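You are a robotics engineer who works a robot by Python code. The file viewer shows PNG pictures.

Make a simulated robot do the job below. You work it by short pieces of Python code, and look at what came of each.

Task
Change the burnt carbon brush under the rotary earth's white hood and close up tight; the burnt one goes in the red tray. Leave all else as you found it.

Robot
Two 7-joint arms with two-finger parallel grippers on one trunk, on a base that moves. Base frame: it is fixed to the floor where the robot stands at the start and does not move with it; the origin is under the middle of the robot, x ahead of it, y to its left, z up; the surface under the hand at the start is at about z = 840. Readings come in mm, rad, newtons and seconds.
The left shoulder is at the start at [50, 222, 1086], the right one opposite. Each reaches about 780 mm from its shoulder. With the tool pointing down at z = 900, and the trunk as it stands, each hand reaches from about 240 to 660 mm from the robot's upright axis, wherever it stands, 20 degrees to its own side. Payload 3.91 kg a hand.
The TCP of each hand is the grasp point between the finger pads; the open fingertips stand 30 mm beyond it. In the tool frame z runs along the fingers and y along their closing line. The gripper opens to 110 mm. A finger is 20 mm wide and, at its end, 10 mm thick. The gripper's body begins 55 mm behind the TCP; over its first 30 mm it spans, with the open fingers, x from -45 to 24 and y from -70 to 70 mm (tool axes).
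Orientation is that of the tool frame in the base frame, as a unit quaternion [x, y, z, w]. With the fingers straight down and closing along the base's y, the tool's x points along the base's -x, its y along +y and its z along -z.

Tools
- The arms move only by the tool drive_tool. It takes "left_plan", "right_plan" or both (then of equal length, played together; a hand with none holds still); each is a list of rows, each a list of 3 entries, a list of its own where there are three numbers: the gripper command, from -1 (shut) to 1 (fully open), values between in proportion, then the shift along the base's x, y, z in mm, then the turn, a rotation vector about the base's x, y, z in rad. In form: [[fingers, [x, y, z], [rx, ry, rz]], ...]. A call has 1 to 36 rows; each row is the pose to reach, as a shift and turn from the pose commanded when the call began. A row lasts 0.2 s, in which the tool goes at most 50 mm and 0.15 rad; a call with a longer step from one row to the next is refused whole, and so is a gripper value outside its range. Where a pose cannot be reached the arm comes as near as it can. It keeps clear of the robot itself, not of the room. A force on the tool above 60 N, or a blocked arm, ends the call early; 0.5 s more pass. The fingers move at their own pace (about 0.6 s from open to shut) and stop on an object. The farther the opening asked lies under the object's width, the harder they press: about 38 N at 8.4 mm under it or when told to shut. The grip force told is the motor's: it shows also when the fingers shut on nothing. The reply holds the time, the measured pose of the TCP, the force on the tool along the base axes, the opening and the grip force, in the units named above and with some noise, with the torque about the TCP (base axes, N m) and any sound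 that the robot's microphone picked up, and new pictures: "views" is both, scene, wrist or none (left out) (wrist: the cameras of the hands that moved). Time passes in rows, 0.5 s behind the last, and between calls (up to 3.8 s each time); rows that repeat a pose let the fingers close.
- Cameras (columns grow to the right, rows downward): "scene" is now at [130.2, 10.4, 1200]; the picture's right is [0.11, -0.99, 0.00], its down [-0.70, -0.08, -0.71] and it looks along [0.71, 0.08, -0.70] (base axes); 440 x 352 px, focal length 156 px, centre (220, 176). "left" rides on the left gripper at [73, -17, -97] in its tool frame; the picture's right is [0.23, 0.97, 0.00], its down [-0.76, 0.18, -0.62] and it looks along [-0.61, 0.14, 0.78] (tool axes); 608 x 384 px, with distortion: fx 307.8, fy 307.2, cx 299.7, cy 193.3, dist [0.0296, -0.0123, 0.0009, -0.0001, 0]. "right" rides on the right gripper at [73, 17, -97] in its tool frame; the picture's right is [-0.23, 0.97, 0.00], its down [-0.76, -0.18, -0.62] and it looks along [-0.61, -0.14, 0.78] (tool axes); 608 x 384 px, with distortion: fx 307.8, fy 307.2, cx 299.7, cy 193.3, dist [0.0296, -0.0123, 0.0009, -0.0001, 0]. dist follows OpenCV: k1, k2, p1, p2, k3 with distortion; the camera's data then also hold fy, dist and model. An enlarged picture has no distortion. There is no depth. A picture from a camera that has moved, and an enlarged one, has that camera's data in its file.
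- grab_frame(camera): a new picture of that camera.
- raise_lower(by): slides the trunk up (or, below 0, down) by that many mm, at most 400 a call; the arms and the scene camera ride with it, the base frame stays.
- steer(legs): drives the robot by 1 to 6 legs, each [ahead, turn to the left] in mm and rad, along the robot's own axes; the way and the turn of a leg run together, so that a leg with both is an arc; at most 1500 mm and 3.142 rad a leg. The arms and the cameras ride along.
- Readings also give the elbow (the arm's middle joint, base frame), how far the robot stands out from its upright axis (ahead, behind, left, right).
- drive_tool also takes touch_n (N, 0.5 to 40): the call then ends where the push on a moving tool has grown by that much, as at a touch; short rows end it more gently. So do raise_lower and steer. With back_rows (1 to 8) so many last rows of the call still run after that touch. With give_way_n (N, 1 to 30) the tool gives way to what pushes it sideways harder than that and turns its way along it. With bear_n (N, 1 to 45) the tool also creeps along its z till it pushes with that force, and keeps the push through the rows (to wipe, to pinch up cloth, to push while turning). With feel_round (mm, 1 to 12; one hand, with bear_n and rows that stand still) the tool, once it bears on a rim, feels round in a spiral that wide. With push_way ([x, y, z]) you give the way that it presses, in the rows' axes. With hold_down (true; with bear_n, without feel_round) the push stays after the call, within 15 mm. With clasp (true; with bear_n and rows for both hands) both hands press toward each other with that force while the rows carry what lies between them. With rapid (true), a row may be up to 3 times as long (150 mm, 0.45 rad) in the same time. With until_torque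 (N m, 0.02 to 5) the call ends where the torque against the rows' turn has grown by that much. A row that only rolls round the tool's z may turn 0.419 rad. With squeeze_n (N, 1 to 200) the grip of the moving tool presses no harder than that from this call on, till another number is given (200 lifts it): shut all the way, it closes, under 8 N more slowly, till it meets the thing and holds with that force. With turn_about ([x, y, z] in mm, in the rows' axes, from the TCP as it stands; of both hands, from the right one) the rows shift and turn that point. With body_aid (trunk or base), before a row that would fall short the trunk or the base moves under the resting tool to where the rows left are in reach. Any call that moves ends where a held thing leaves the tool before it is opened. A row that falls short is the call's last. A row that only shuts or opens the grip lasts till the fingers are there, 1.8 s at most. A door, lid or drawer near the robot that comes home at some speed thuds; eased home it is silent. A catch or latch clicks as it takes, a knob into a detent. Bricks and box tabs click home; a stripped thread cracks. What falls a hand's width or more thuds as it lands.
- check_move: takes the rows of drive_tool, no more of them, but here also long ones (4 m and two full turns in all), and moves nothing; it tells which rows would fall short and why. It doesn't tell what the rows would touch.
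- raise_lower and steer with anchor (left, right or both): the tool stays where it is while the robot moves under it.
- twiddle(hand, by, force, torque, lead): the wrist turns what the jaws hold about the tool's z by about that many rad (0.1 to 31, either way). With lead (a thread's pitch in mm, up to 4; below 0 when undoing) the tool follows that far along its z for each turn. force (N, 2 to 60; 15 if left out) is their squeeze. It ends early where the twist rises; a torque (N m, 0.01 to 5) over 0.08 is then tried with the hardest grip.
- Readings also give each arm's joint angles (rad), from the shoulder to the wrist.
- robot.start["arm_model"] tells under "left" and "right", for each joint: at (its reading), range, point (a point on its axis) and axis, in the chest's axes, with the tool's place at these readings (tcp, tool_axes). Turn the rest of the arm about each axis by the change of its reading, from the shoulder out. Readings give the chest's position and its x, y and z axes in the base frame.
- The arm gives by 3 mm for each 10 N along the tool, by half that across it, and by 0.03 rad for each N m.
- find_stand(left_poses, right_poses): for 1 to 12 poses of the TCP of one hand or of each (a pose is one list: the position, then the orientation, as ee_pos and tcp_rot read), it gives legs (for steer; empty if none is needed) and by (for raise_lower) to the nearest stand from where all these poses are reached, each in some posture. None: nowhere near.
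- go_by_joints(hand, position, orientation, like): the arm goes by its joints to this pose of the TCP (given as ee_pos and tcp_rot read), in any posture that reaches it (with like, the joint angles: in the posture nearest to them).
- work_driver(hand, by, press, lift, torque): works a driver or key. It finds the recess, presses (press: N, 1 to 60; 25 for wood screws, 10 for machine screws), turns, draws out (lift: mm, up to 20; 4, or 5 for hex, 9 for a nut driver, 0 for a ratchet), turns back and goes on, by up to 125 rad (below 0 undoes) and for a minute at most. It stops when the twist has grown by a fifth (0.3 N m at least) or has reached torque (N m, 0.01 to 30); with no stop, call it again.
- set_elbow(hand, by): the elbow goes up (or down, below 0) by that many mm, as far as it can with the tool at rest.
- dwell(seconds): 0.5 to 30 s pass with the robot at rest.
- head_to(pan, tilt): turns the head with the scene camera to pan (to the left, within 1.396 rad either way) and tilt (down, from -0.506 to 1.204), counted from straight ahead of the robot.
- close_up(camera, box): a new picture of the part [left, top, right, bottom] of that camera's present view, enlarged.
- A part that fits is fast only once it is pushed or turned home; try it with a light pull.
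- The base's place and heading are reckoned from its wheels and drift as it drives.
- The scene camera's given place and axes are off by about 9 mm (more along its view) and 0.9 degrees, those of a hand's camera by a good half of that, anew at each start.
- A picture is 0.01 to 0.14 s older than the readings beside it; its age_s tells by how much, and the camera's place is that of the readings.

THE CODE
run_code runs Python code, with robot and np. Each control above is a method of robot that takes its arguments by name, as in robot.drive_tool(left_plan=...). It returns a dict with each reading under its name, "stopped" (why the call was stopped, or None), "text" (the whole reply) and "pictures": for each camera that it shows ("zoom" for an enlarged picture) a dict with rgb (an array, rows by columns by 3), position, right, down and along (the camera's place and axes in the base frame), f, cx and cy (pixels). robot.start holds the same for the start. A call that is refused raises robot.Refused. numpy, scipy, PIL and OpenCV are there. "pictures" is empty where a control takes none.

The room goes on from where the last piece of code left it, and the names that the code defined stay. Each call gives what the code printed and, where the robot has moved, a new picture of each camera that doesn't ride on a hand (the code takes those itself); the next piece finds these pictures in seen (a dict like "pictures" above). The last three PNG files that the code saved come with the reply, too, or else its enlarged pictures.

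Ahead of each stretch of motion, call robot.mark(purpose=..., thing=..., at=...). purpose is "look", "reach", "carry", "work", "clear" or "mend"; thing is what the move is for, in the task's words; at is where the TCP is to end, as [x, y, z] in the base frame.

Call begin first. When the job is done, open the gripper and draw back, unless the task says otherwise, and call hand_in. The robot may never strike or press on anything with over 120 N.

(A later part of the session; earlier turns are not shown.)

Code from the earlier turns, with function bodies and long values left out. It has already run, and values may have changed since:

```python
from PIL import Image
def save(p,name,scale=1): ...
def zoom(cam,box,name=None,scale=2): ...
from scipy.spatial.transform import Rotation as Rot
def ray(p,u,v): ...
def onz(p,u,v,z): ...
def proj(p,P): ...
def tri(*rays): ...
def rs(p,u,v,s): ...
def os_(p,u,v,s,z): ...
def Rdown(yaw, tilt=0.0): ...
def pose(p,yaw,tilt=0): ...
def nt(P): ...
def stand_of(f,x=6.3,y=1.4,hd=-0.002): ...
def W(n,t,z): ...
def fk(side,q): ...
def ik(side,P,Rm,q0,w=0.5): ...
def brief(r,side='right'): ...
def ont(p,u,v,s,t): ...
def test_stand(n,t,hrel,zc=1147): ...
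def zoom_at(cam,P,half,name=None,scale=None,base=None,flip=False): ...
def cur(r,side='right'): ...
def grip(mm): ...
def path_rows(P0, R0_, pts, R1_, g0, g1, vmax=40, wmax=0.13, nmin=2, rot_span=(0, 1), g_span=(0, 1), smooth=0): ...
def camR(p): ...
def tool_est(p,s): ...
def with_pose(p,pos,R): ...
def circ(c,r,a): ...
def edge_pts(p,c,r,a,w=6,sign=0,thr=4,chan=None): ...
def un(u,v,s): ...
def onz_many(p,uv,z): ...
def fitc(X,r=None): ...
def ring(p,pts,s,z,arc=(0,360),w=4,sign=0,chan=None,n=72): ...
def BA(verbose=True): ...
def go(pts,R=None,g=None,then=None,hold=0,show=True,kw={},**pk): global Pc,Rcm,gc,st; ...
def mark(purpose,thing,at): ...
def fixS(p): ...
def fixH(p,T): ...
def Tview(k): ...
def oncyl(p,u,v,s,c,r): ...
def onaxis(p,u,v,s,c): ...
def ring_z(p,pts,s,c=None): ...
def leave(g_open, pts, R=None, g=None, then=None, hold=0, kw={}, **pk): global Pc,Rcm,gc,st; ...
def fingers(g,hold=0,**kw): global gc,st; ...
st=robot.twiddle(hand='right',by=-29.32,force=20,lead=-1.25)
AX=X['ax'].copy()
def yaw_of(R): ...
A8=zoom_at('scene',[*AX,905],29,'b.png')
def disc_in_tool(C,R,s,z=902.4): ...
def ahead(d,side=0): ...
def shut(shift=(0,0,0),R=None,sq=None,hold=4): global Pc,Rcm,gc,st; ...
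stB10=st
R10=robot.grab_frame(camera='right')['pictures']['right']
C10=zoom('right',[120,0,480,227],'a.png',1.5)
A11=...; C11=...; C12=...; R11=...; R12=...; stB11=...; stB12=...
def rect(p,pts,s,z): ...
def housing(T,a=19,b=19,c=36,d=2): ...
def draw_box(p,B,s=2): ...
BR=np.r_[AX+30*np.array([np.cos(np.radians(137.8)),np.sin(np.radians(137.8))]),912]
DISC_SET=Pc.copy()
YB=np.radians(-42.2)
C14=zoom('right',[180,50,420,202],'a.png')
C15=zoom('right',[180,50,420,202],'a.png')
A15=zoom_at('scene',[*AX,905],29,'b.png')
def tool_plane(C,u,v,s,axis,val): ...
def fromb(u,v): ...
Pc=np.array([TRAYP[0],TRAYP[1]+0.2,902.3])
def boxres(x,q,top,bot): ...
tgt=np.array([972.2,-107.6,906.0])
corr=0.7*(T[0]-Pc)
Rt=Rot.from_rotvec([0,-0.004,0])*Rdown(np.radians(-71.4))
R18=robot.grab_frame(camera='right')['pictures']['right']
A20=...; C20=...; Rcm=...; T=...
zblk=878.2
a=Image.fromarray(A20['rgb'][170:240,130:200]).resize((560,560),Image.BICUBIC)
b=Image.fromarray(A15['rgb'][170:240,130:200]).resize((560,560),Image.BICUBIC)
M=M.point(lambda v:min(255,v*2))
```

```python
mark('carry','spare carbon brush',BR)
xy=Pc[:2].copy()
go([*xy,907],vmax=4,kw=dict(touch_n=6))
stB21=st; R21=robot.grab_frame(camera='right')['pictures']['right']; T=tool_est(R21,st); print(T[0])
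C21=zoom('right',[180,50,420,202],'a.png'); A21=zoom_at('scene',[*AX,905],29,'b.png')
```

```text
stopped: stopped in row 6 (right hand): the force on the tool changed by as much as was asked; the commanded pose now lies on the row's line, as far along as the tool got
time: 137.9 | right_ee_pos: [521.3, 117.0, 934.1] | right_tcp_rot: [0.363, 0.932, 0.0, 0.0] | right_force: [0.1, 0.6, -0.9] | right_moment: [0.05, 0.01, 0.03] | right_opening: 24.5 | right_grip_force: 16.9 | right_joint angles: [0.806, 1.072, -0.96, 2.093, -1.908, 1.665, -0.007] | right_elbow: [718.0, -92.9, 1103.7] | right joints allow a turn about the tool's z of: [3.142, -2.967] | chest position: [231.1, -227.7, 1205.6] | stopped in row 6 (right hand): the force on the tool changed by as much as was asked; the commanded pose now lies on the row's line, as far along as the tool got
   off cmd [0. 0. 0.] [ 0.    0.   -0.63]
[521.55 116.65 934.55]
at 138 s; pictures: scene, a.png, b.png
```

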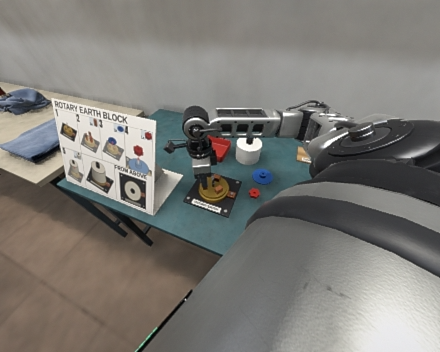

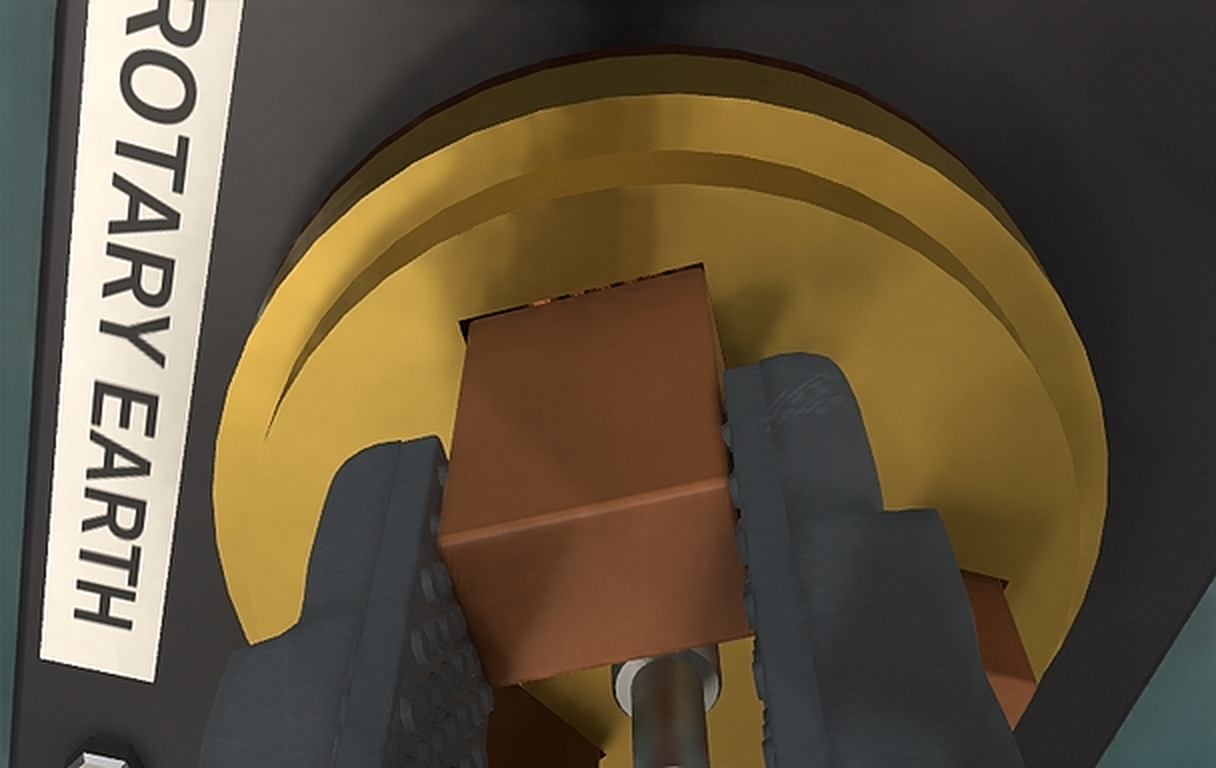

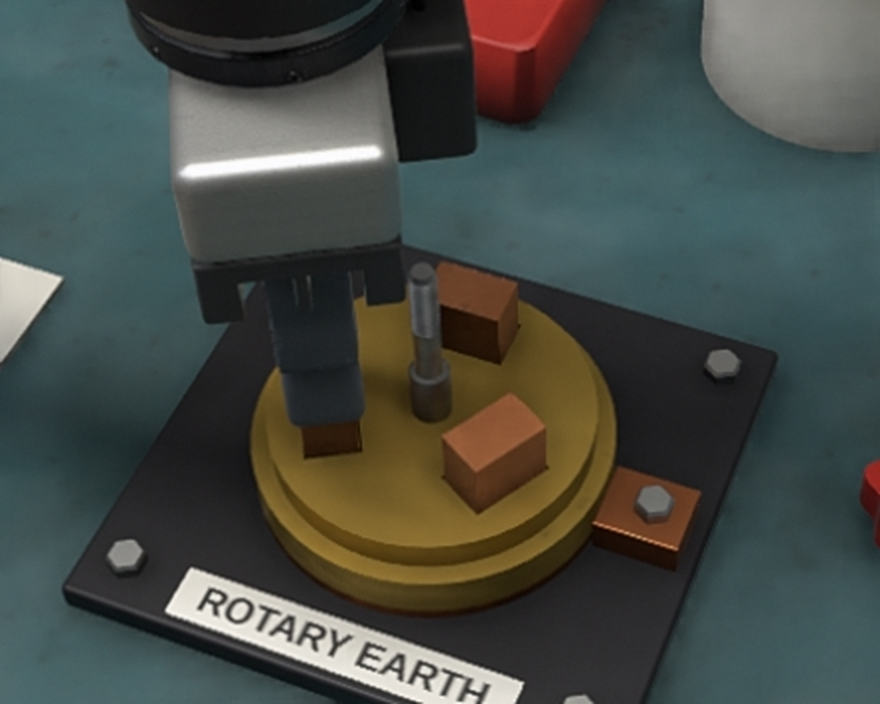

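```python
Q=np.array([tool_plane(C21,u,v,2,2,57.3) for u,v in [(459,321),(703,263)]]); e=Q[1]-Q[0]; print(Q.mean(0),np.linalg.norm(e),np.degrees(np.arctan2(e[0],e[1])))
Pc=np.array([*xy,934.4])
dy=Q.mean(0)[1]-0.11; sh=Rcm.apply([0,dy*1.15,0]); print(sh)
mark('mend','spare carbon brush',BR)
xy=xy+sh[:2]
rows=[[-1,[float(sh[0]),float(sh[1]),float(z)],[0,0,0]] for z in (0.4,-0.6,-2.5,-5.5,-9.5,-13.5,-17,-20,-22.5,-24.5,-26.5)]
st=robot.drive_tool(right_plan=rows,touch_n=6); brief(st)
stB22=st; R22=robot.grab_frame(camera='right')['pictures']['right']; T=tool_est(R22,st); print(T[0]); Pc=np.array([*xy,T[0][2]])
C22=zoom('right',[180,50,420,202],'a.png'); A22=zoom_at('scene',[*AX,905],29,'b.png')
```

```text
[ 8.32 -0.46 57.3 ] 25.967488249108648 0.20876320448277022
[-0.44 -0.48  0.  ]
stopped: stopped in row 5 (right hand): the force on the tool changed by as much as was asked; the commanded pose now lies on the row's line, as far along as the tool got
time: 139.4 | right_ee_pos: [521.1, 117.0, 934.6] | right_tcp_rot: [0.363, 0.932, 0.005, 0.001] | right_force: [-0.9, -0.7, -1.1] | right_moment: [0.01, -0.01, 0.0] | right_opening: 24.5 | right_grip_force: 17.3 | right_joint angles: [0.806, 1.073, -0.96, 2.1, -1.915, 1.663, 0.0] | right_elbow: [718.0, -92.9, 1103.7] | right joints allow a turn about the tool's z of: [3.142, -2.967] | chest position: [231.1, -227.6, 1205.7] | stopped in row 5 (right hand): the force on the tool changed by as much as was asked; the commanded pose now lies on the row's line, as far along as the tool got
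[521.14 116.62 935.16]
at 139 s; pictures: scene, a.png, b.png
```

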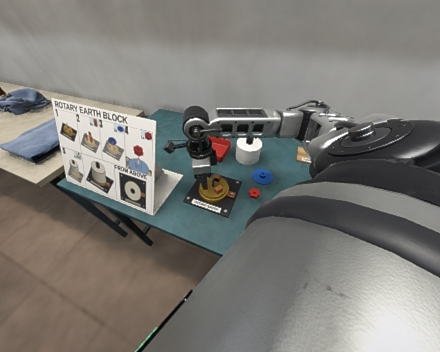

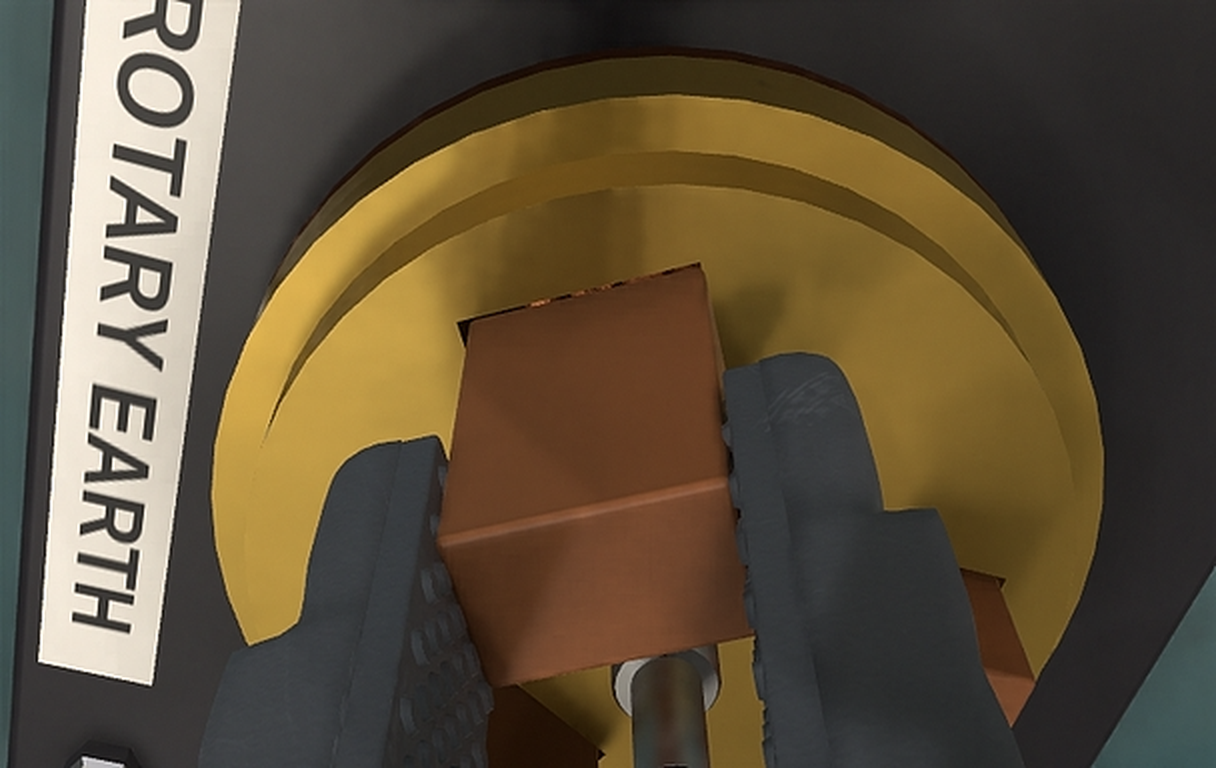

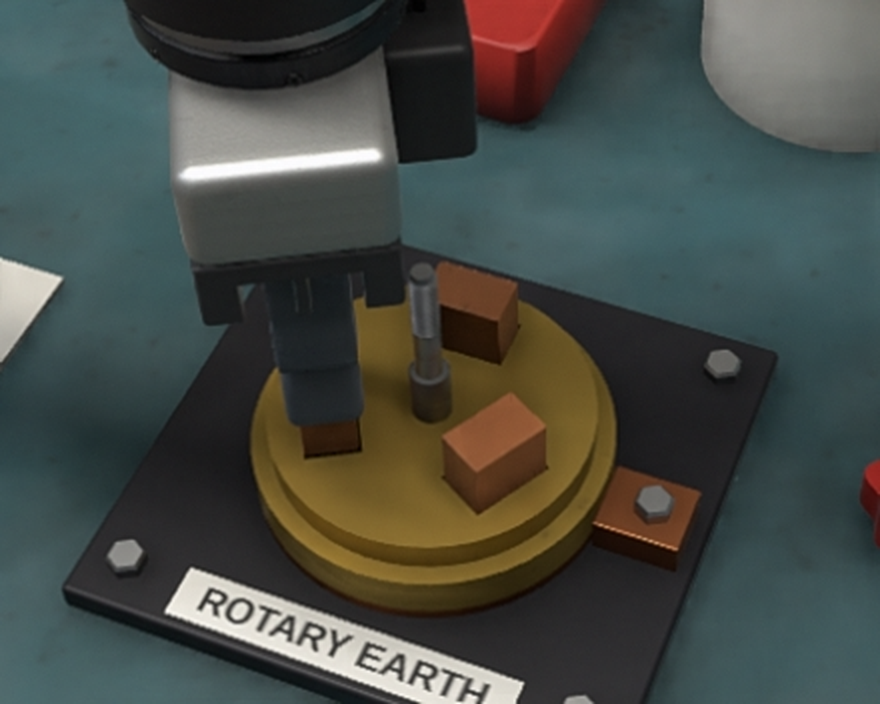

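```python
Q=np.array([tool_plane(C22,u,v,2,2,57.3) for u,v in [(457,322),(699,263)]]); print(Q.mean(0))
sh=Rcm.apply([0,-1.0,0]); xy=xy+sh[:2]
mark('mend','spare carbon brush',BR)
st=robot.drive_tool(right_plan=[[-1,[float(sh[0]),float(sh[1]),z],[0,0,0]] for z in (1.2,0.5)]); brief(st); Pc=np.array([*xy,Pc[2]+0.5])
C23=zoom('right',[180,50,420,202],'a.png')
```

```text
[ 8.34 -0.77 57.3 ]
stopped: None
time: 140.1 | right_ee_pos: [520.1, 116.6, 936.3] | right_tcp_rot: [0.363, 0.932, 0.004, 0.0] | right_force: [-1.3, -0.5, -0.7] | right_moment: [-0.01, 0.01, 0.0] | right_opening: 24.5 | right_grip_force: 17.1 | right_joint angles: [0.806, 1.073, -0.96, 2.105, -1.913, 1.667, 0.005] | right_elbow: [718.0, -92.9, 1103.7] | right joints allow a turn about the tool's z of: [3.142, -2.967] | chest position: [231.2, -227.5, 1205.7]
at 140 s; pictures: scene, a.png
```

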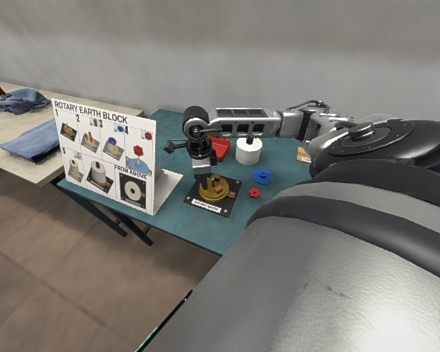

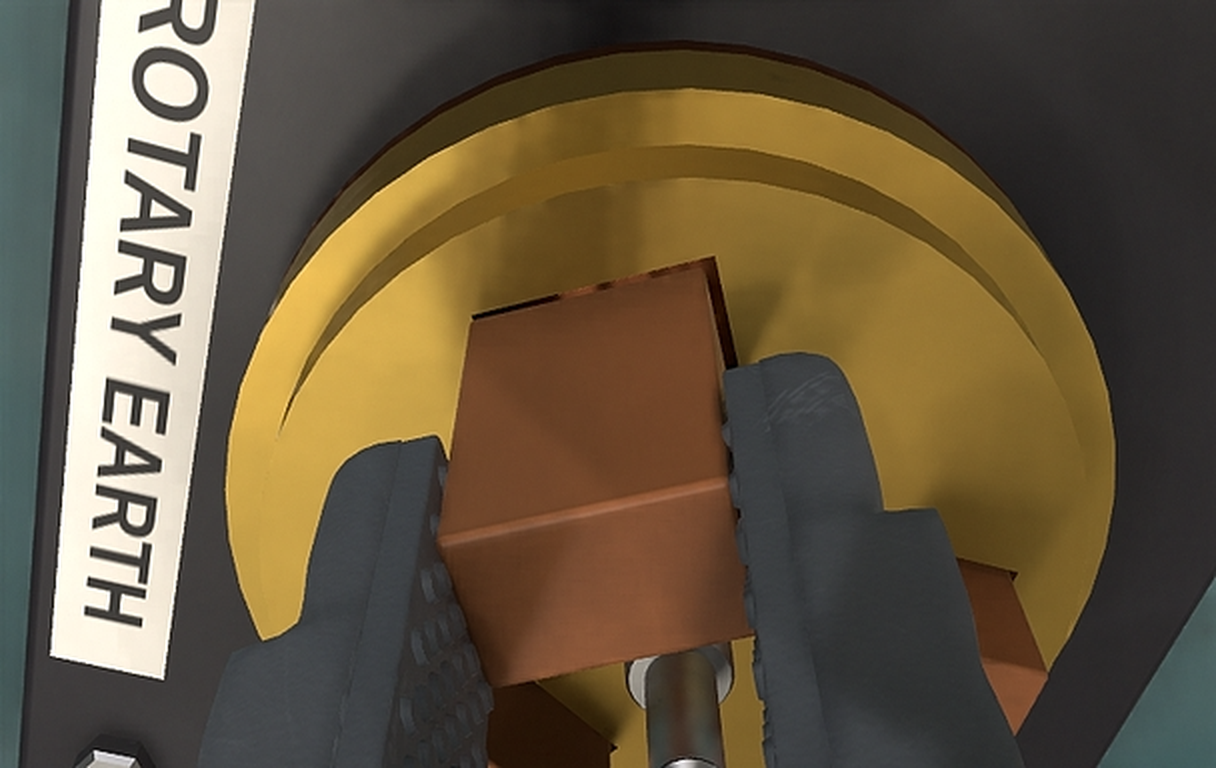

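```python
Q=np.array([tool_plane(C23,u,v,2,2,58.3) for u,v in [(472,317),(715,257)]]); print(Q.mean(0))
mark('carry','spare carbon brush',BR)
sh=Rcm.apply([0,0.3,0]); xy=xy+sh[:2]
zs=(-1.5,-3.5,-6.5,-10.5,-14.5,-18,-21,-23.5,-25.5,-27.5)
rows=[[-1,[float(sh[0]*min(1,(i+1)/3)),float(sh[1]*min(1,(i+1)/3)),float(z)],[0,0,0]] for i,z in enumerate(zs)]
st=robot.drive_tool(right_plan=rows,touch_n=6); brief(st)
stB24=st; R24=robot.grab_frame(camera='right')['pictures']['right']; T=tool_est(R24,st); print(T[0]); Pc=np.array([*xy,T[0][2]])
C24=zoom('right',[180,50,420,202],'a.png'); A24=zoom_at('scene',[*AX,905],29,'b.png')
```

```text
[ 8.13  0.81 58.3 ]
stopped: stopped in row 4 (right hand): the force on the tool changed by as much as was asked; the commanded pose now lies on the row's line, as far along as the tool got
time: 141.3 | right_ee_pos: [520.0, 116.9, 934.9] | right_tcp_rot: [0.363, 0.932, 0.004, 0.0] | right_force: [-0.5, 0.9, 0.4] | right_moment: [0.0, 0.01, 0.0] | right_opening: 24.5 | right_grip_force: 17.9 | right_joint angles: [0.806, 1.073, -0.96, 2.103, -1.915, 1.665, 0.003] | right_elbow: [715.7, -91.5, 1103.0] | right joints allow a turn about the tool's z of: [3.142, -2.967] | chest position: [231.1, -227.7, 1205.7] | stopped in row 4 (right hand): the force on the tool changed by as much as was asked; the commanded pose now lies on the row's line, as far along as the tool got
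[520.06 116.78 935.38]
at 141 s; pictures: scene, a.png, b.png
```

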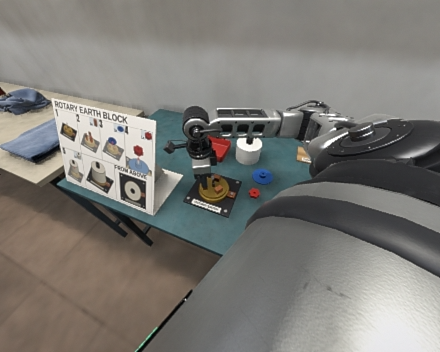

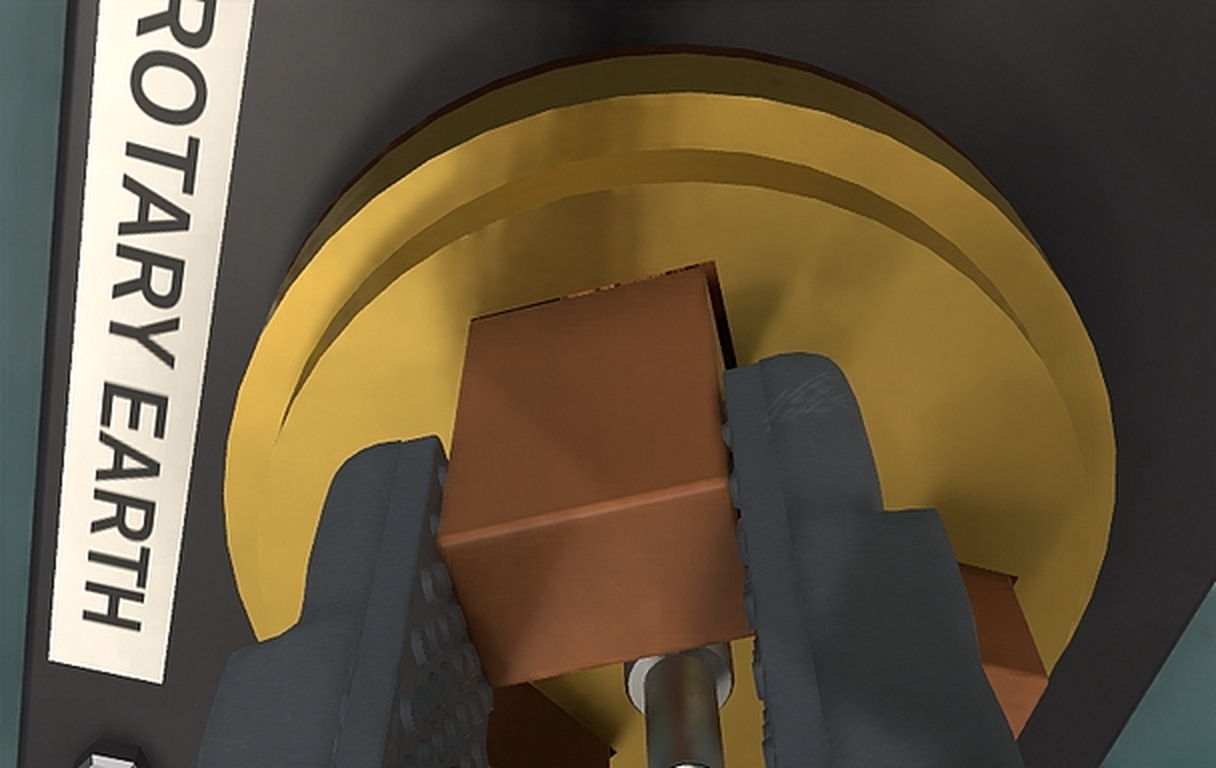

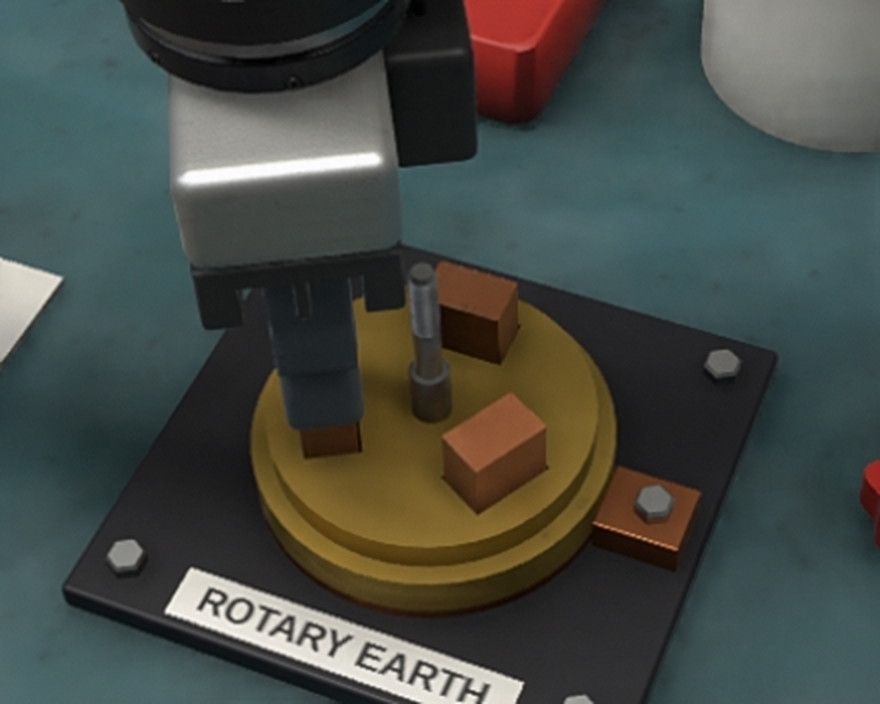

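```python
mark('mend','spare carbon brush',BR)
ys=[0.4,0.7,1.0,1.1,1.1,0.9,0.7,0.6,0.6,0.6,0.6,0.6]
rows=[[-1,[float(v) for v in Rcm.apply([-0.1,y,0])],[0,0,0]] for y in ys]
st=robot.drive_tool(right_plan=rows,bear_n=4); brief(st); xy=xy+np.array(rows[-1][1][:2])
stB24=st; R24=robot.grab_frame(camera='right')['pictures']['right']; T=tool_est(R24,st); print(T[0]); Pc=np.array([*xy,T[0][2]])
C24=zoom('right',[180,50,420,202],'a.png'); A24=zoom_at('scene',[*AX,905],29,'b.png')
```

```text
stopped: None
time: 144.0 | right_ee_pos: [521.9, 117.6, 933.6] | right_tcp_rot: [0.363, 0.932, 0.002, 0.0] | right_force: [-0.6, -0.4, -0.9] | right_mean force: [-0.29, 0.06, 2.81] | right_moment: [0.01, 0.02, 0.0] | right_opening: 24.5 | right_grip_force: 17.6 | right_joint angles: [0.801, 1.077, -0.96, 2.1, -1.913, 1.658, -0.003] | right_elbow: [720.7, -91.5, 1104.0] | right joints allow a turn about the tool's z of: [3.142, -2.967] | chest position: [231.3, -227.4, 1205.6]
[521.93 117.22 933.93]
at 144 s; pictures: scene, a.png, b.png
```

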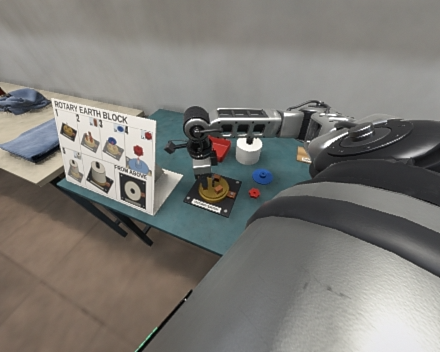

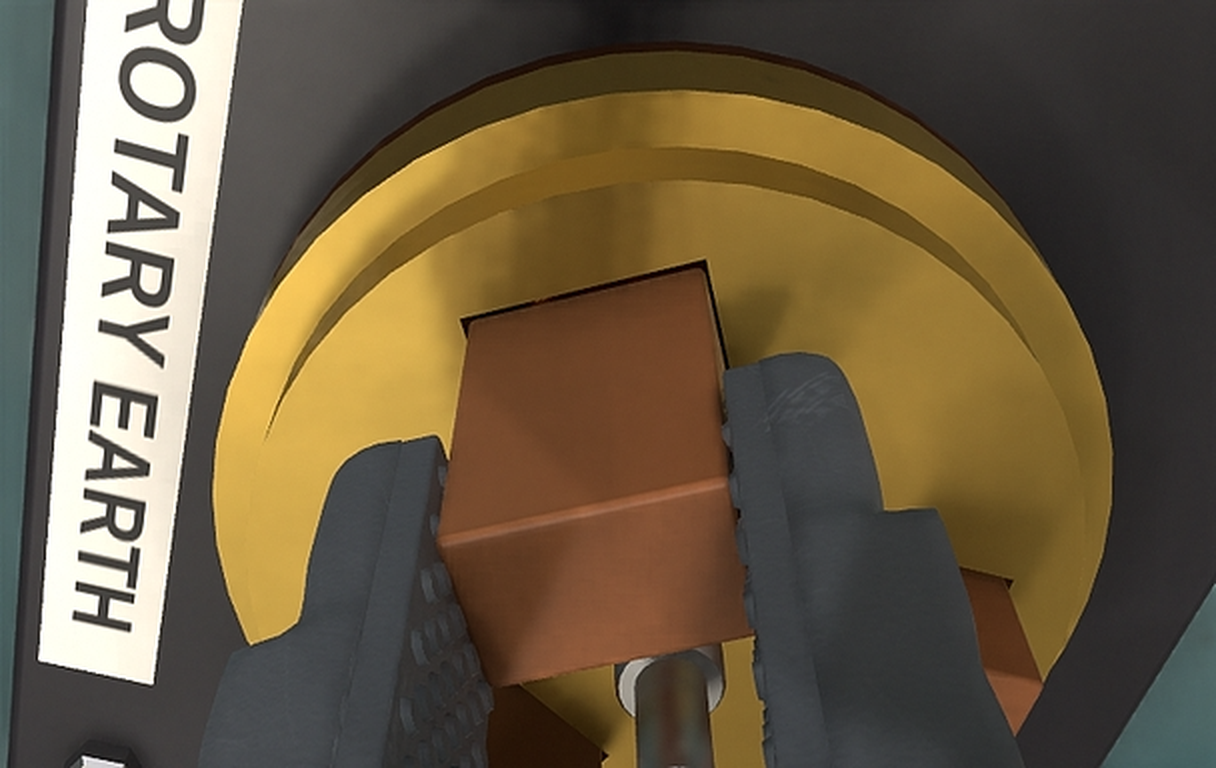

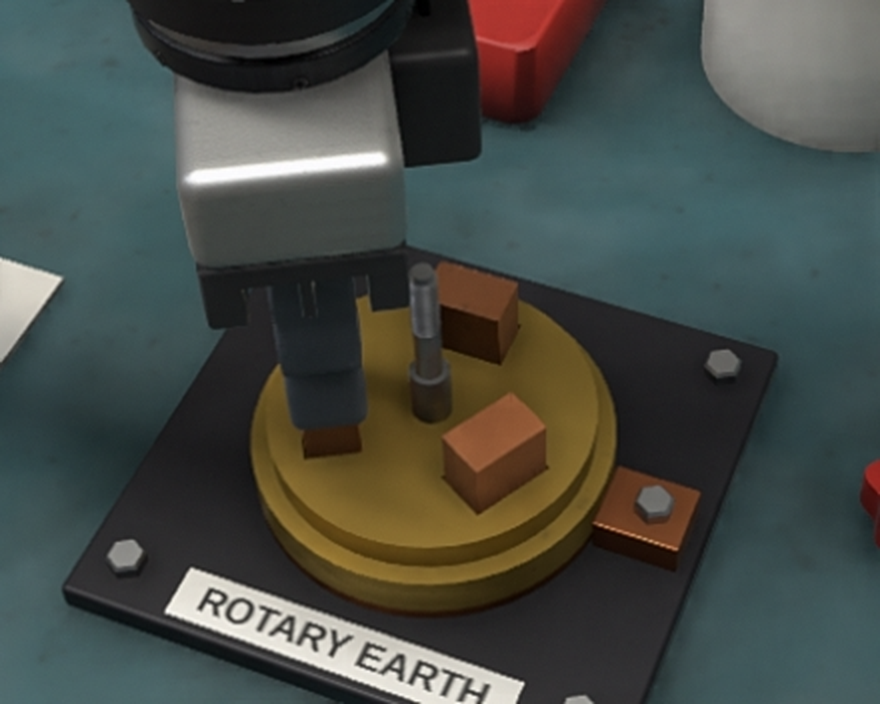

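```python
mark('work','spare carbon brush',BR)
st=robot.drive_tool(right_plan=[[-1,[0,0,0],[0,0,0]]]*8,bear_n=8,feel_round=1.5,squeeze_n=32); brief(st)
stB25=st; R25=robot.grab_frame(camera='right')['pictures']['right']; T=tool_est(R25,st); print(T[0])
C25=zoom('right',[180,50,420,202],'a.png'); A25=zoom_at('scene',[*AX,905],29,'b.png')
```

```text
stopped: None
time: 162.3 | right_ee_pos: [519.6, 117.0, 911.4] | right_tcp_rot: [0.358, 0.934, 0.004, 0.0] | right_force: [1.2, 2.4, 6.5] | right_mean force: [0.1, 1.18, 6.55] | right_moment: [0.0, 0.04, -0.06] | right_opening: 24.1 | right_grip_force: 29.3 | right_joint angles: [0.752, 1.066, -0.979, 2.08, -1.974, 1.609, -0.023] | right_elbow: [716.1, -94.3, 1096.6] | right joints allow a turn about the tool's z of: [3.142, -2.967] | the right tool went since the first touch: [-0.4, -0.1, 0.1] | chest position: [231.1, -227.5, 1205.7]
[519.83 116.6  911.64]
at 162 s; pictures: scene, a.png, b.png
```

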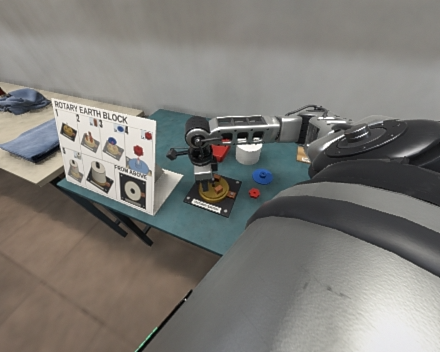

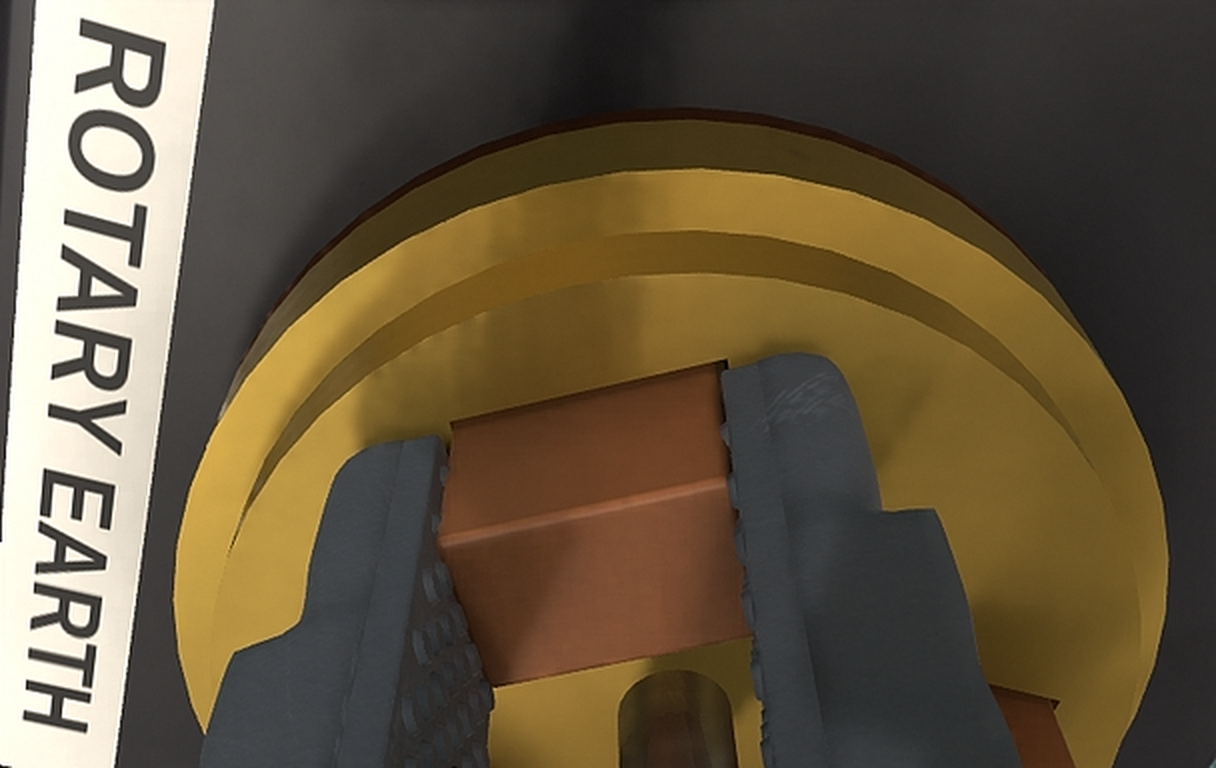

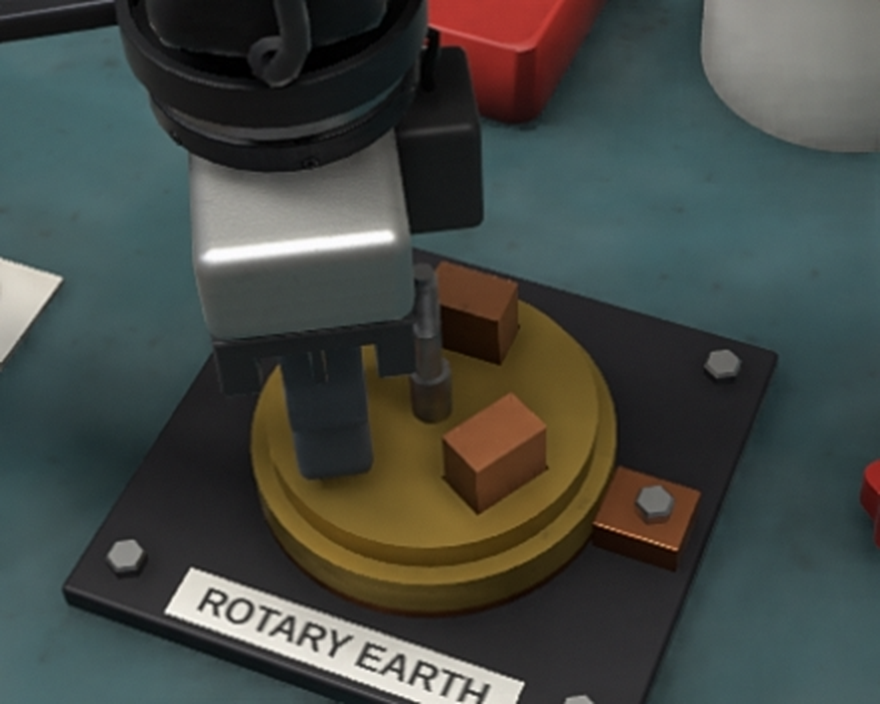

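```python
Pc=np.array([520.0,116.6,910.0]); Rcm=Rot.from_rotvec([0.003,-0.002,0])*Rcm
mark('clear','spare carbon brush',Pc+[0,0,70])
fingers(grip(40))
mark('reach','blue disc',DISC_SET)
go([[*Pc[:2],997],[*DISC_SET[:2],992],DISC_SET+[0,0,2.5]],R=Rdown(np.radians(20)),g=grip(44),smooth=[30,70],vmax=32,rot_span=(0.22,0.85))
stB26=st; R26=robot.grab_frame(camera='right')['pictures']['right']; T=tool_est(R26,st); print(T[0],T[1].apply([0,0,100]))
C26=zoom('right',[120,0,480,227],'a.png',1.5); A26=zoom_at('scene',[*AX,895],29,'b.png',2.5)
print(disc_in_tool(C26,R26,st,844.6)); print(disc_in_tool(C12,R12,stB12,844.6))
```

```text
stopped: None
time: 163.3 | right_ee_pos: [519.6, 117.0, 911.5] | right_tcp_rot: [0.358, 0.934, 0.005, 0.0] | right_force: [0.3, -0.3, 0.7] | right_mean force: [0.26, -0.01, 0.34] | right_moment: [0.02, 0.0, -0.02] | right_opening: 40.2 | right_grip_force: 0.0 | right_joint angles: [0.754, 1.066, -0.979, 2.08, -1.972, 1.609, -0.023] | right_elbow: [716.1, -94.3, 1096.6] | right joints allow a turn about the tool's z of: [3.142, -2.967] | chest position: [231.1, -227.6, 1205.7]
stopped: None
time: 166.9 | right_ee_pos: [719.7, -7.1, 876.4] | right_tcp_rot: [-0.174, 0.985, -0.001, -0.001] | right_force: [0.0, 0.1, -0.4] | right_moment: [0.05, -0.01, 0.02] | right_opening: 43.1 | right_grip_force: 0.0 | right_joint angles: [0.564, 1.775, -1.216, 1.988, -1.672, 0.918, -1.71] | right_elbow: [751.3, -233.1, 1243.2] | right joints allow a turn about the tool's z of: [4.712, -1.222] | chest position: [231.2, -227.5, 1205.8]
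   off cmd [-1.59 -2.57 -2.7 ] [-0.23  0.16  0.06]
[720.51  -7.47 876.94] [  -0.31   -0.3  -100.  ]
(array([720.81,  -5.7 ]), array([-1.02,  1.62, 32.33]), 23, np.float64(0.05245612527323118))
(array([721.19,  -4.49]), array([ 0.85,  0.02, 32.08]), 42, np.float64(0.055553499594680034))
at 167 s; pictures: scene, a.png, b.png
```

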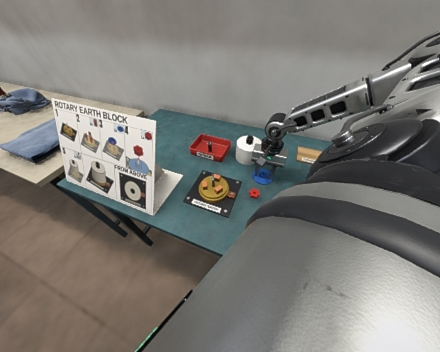

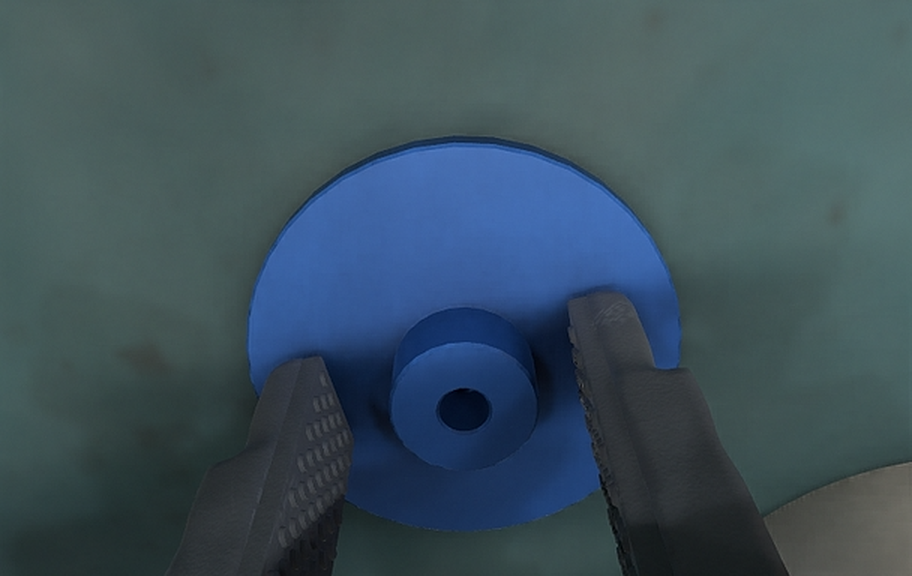

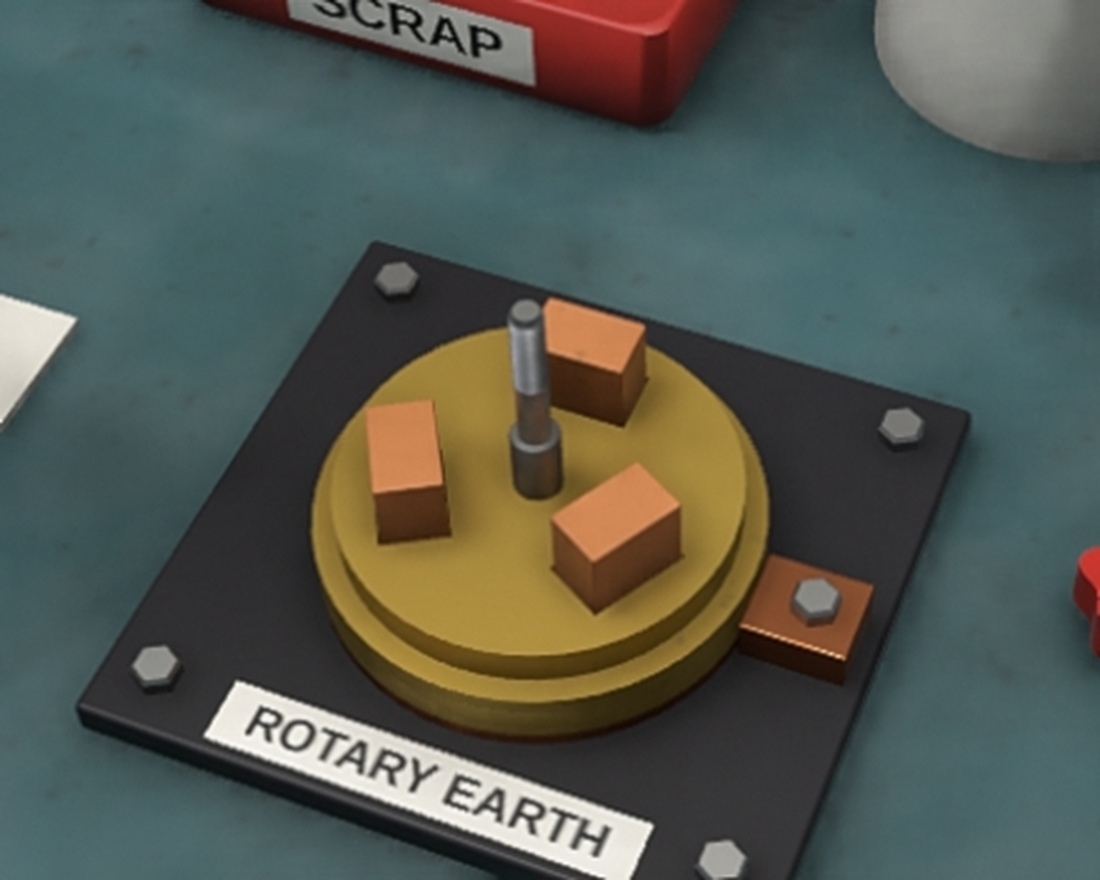

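```python
Pc=DISC_SET-Rcm.apply([-1.87,1.6,0])+[0,0,0.1]
shut(Rcm.apply([-1.4,1.6,0]),sq=25)
stB27=st; R27=robot.grab_frame(camera='right')['pictures']['right']; C27=zoom('right',[120,0,480,227]); print(disc_in_tool(C27,R27,st,844.6))
if 23<st['right_opening']<28:
    mark('carry','blue disc',[*AX,934.6])
    go([[*Pc[:2],1002],[*AX,1002],[*AX,978.5]],smooth=[70,22],vmax=32)
    stB28=st; R28=robot.grab_frame(camera='right')['pictures']['right']; T=tool_est(R28,st); print(T[0],T[1].apply([0,0,100]))
    C28=zoom('right',[120,0,480,227],'a.png'); A28=zoom_at('scene',[*AX,925],29,'b.png'); save(C11,'c.png',2)
```

```text
stopped: None
time: 167.9 | right_ee_pos: [720.7, -4.6, 877.4] | right_tcp_rot: [-0.174, 0.985, -0.001, -0.001] | right_force: [0.3, 1.0, -0.3] | right_mean force: [-0.14, -0.18, 0.29] | right_moment: [-0.05, 0.13, 0.0] | right_opening: 25.7 | right_grip_force: 22.6 | right_joint angles: [0.564, 1.77, -1.211, 1.983, -1.67, 0.923, -1.712] | right_elbow: [751.7, -231.2, 1242.9] | right joints allow a turn about the tool's z of: [4.712, -1.222] | chest position: [231.2, -227.5, 1205.7]
(array([721.76,  -5.04]), array([ 0.08, -0.02, 32.89]), 45, np.float64(0.07384972903495424))
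stopped: None
time: 171.0 | right_ee_pos: [543.6, 97.6, 978.7] | right_tcp_rot: [-0.174, 0.985, -0.001, -0.001] | right_force: [-0.2, -0.2, -2.3] | right_moment: [0.01, 0.0, 0.01] | right_opening: 25.6 | right_grip_force: 22.5 | right_joint angles: [0.806, 1.194, -0.836, 2.178, -1.775, 1.723, -1.126] | right_elbow: [734.1, -115.9, 1131.6] | right joints allow a turn about the tool's z of: [4.189, -1.745] | chest position: [230.9, -226.5, 1204.2]
   off cmd [0.45 0.45 0.2 ] [-0.23  0.16  0.06]
[544.55  97.27 978.89] [  -0.31   -0.42 -100.  ]
at 171 s; pictures: scene, a.png, b.png, c.png
```

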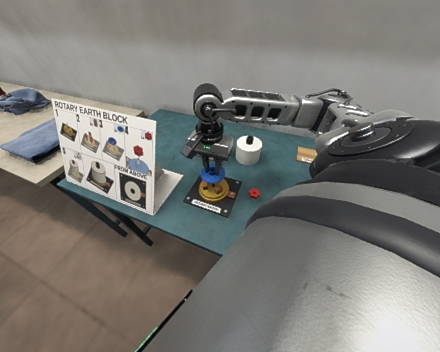

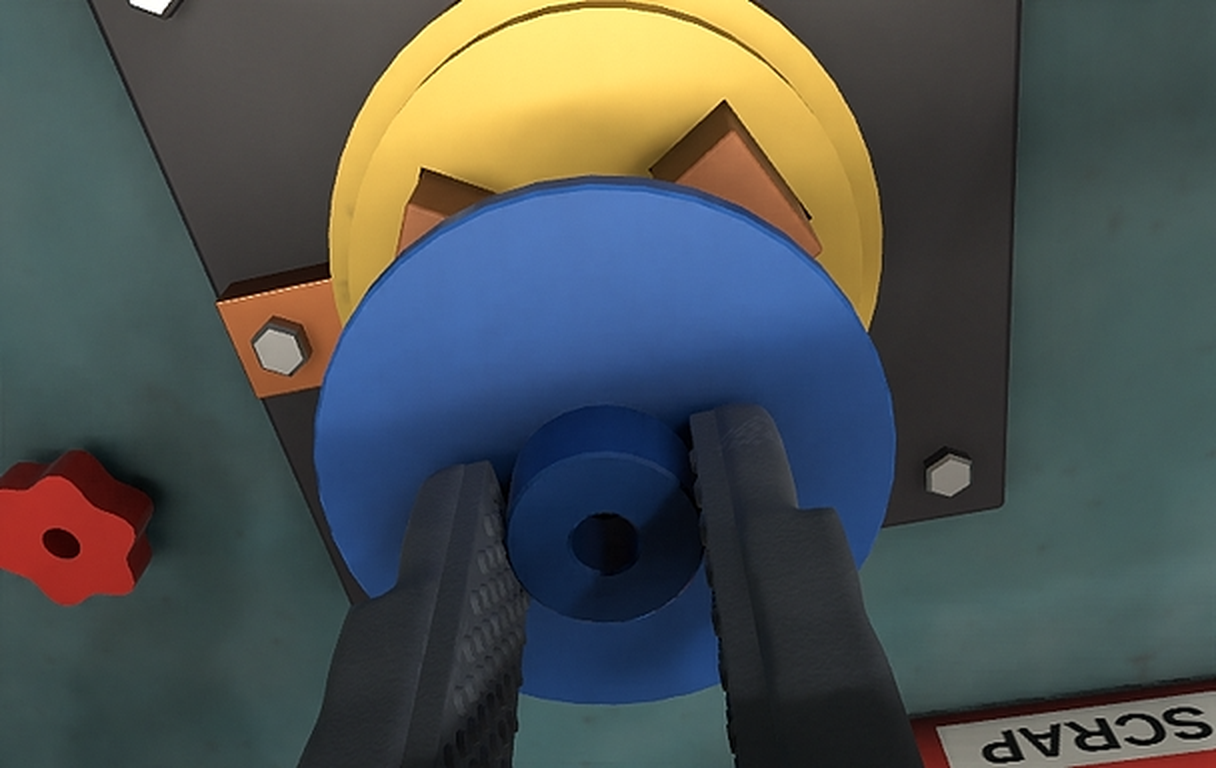

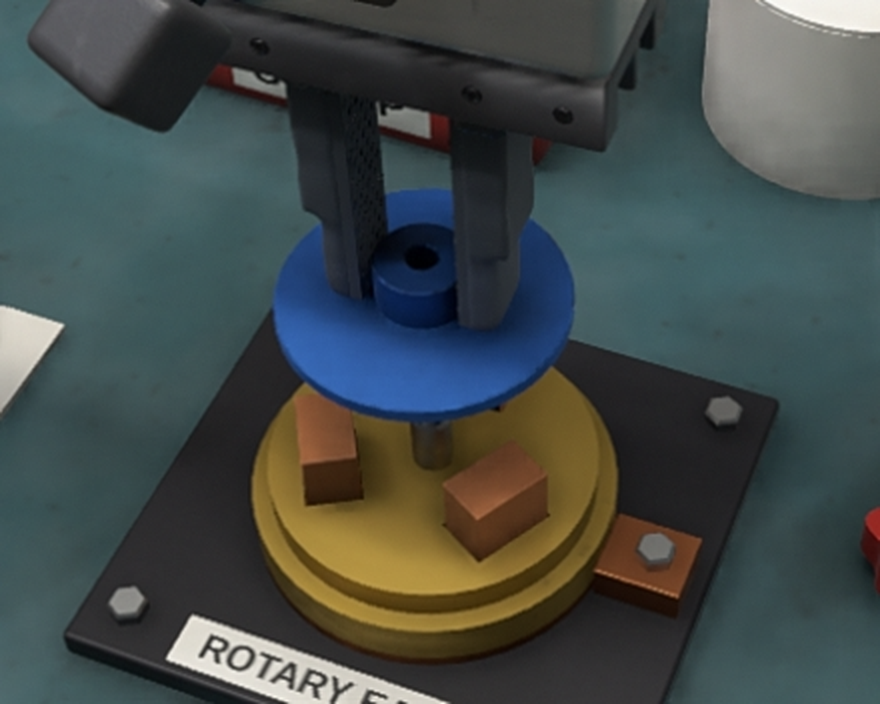

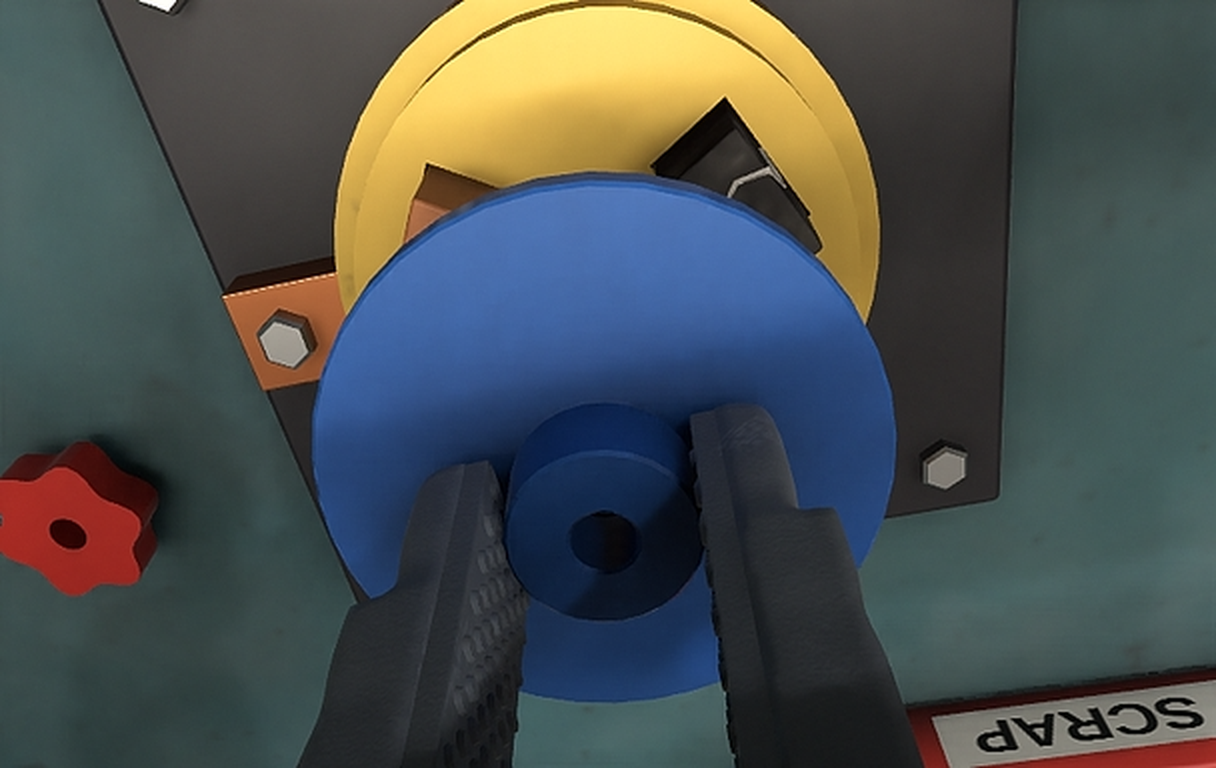

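```python
def disc_scene(A,z):
    q=fixS(A); a0=np.arctan2(*(AX-q['position'][:2])[::-1])
    e=edge_pts(q,[*AX,z],40,a0+np.radians(np.r_[np.arange(55,100,2),-np.arange(55,100,2),np.arange(-6,10,2)]),4,chan=[0.5,0,-0.5],thr=8)
    c,res=fitc(onz_many(q,e,z),40); return c[:2]-AX,len(e),np.median(np.abs(res))
print('seated',disc_scene(A8,902.4)); print('off',disc_scene(A11,982.7-32.1)); print('now',disc_scene(A28,978.7-32.5))
def ring_hand(C,T,z,r,arcs):
    q=fixH(C,T); a0=np.arctan2(*(AX-q['position'][:2])[::-1])
    e=edge_pts(q,[*AX,z],r,a0+np.radians(arcs),8,chan=[-0.5,-0.3,0.5],thr=8)
    c,res=fitc(onz_many(q,e,z)); return c,len(e),np.median(np.abs(res))
for nm,C,R_,s_,dz,pts in (('on',C10,R10,stB10,32.1,[(163*4/3,335*4/3),(752*4/3,437*4/3),(567*4/3,128*4/3),(287*4/3,188*4/3)]),('off',C11,R11,stB11,32.1,[(284,343),(944,468),(725,97),(427,163)]),('now',C28,R28,stB28,32.5,[(279,350),(948,476),(724,100),(421,168)])):
    T=tool_est(R_,s_); q=fixH(C,T); dc=disc_in_tool(C,R_,s_,T[0][2]-dz)[0]
    print(nm,dc,[ (os_(q,u,v,2,z)[:2]-dc) for (u,v),z in zip(pts,(866,854.1,878.2,878.2))])
```

```text
seated (array([0.22, 0.2 ]), 54, np.float64(0.06737827319802392))
off (array([ 0.16, -0.32]), 25, np.float64(0.07457712824488283))
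now (array([ 1.04, -0.05]), 25, np.float64(0.06930658467047834))
on [543.75  96.34] [array([ 20.14, -65.23]), array([40.4 , 86.76]), array([-37.21,  16.71]), array([-20.79, -33.97])]
off [542.86  96.44] [array([ 21.33, -65.26]), array([40.35, 87.03]), array([-37.07,  16.85]), array([-20.64, -34.06])]
now [544.25  97.05] [array([ 20.03, -65.84]), array([39.  , 86.19]), array([-38.28,  15.97]), array([-21.75, -34.97])]
at 171 s; pictures: none, as the robot has not moved
```

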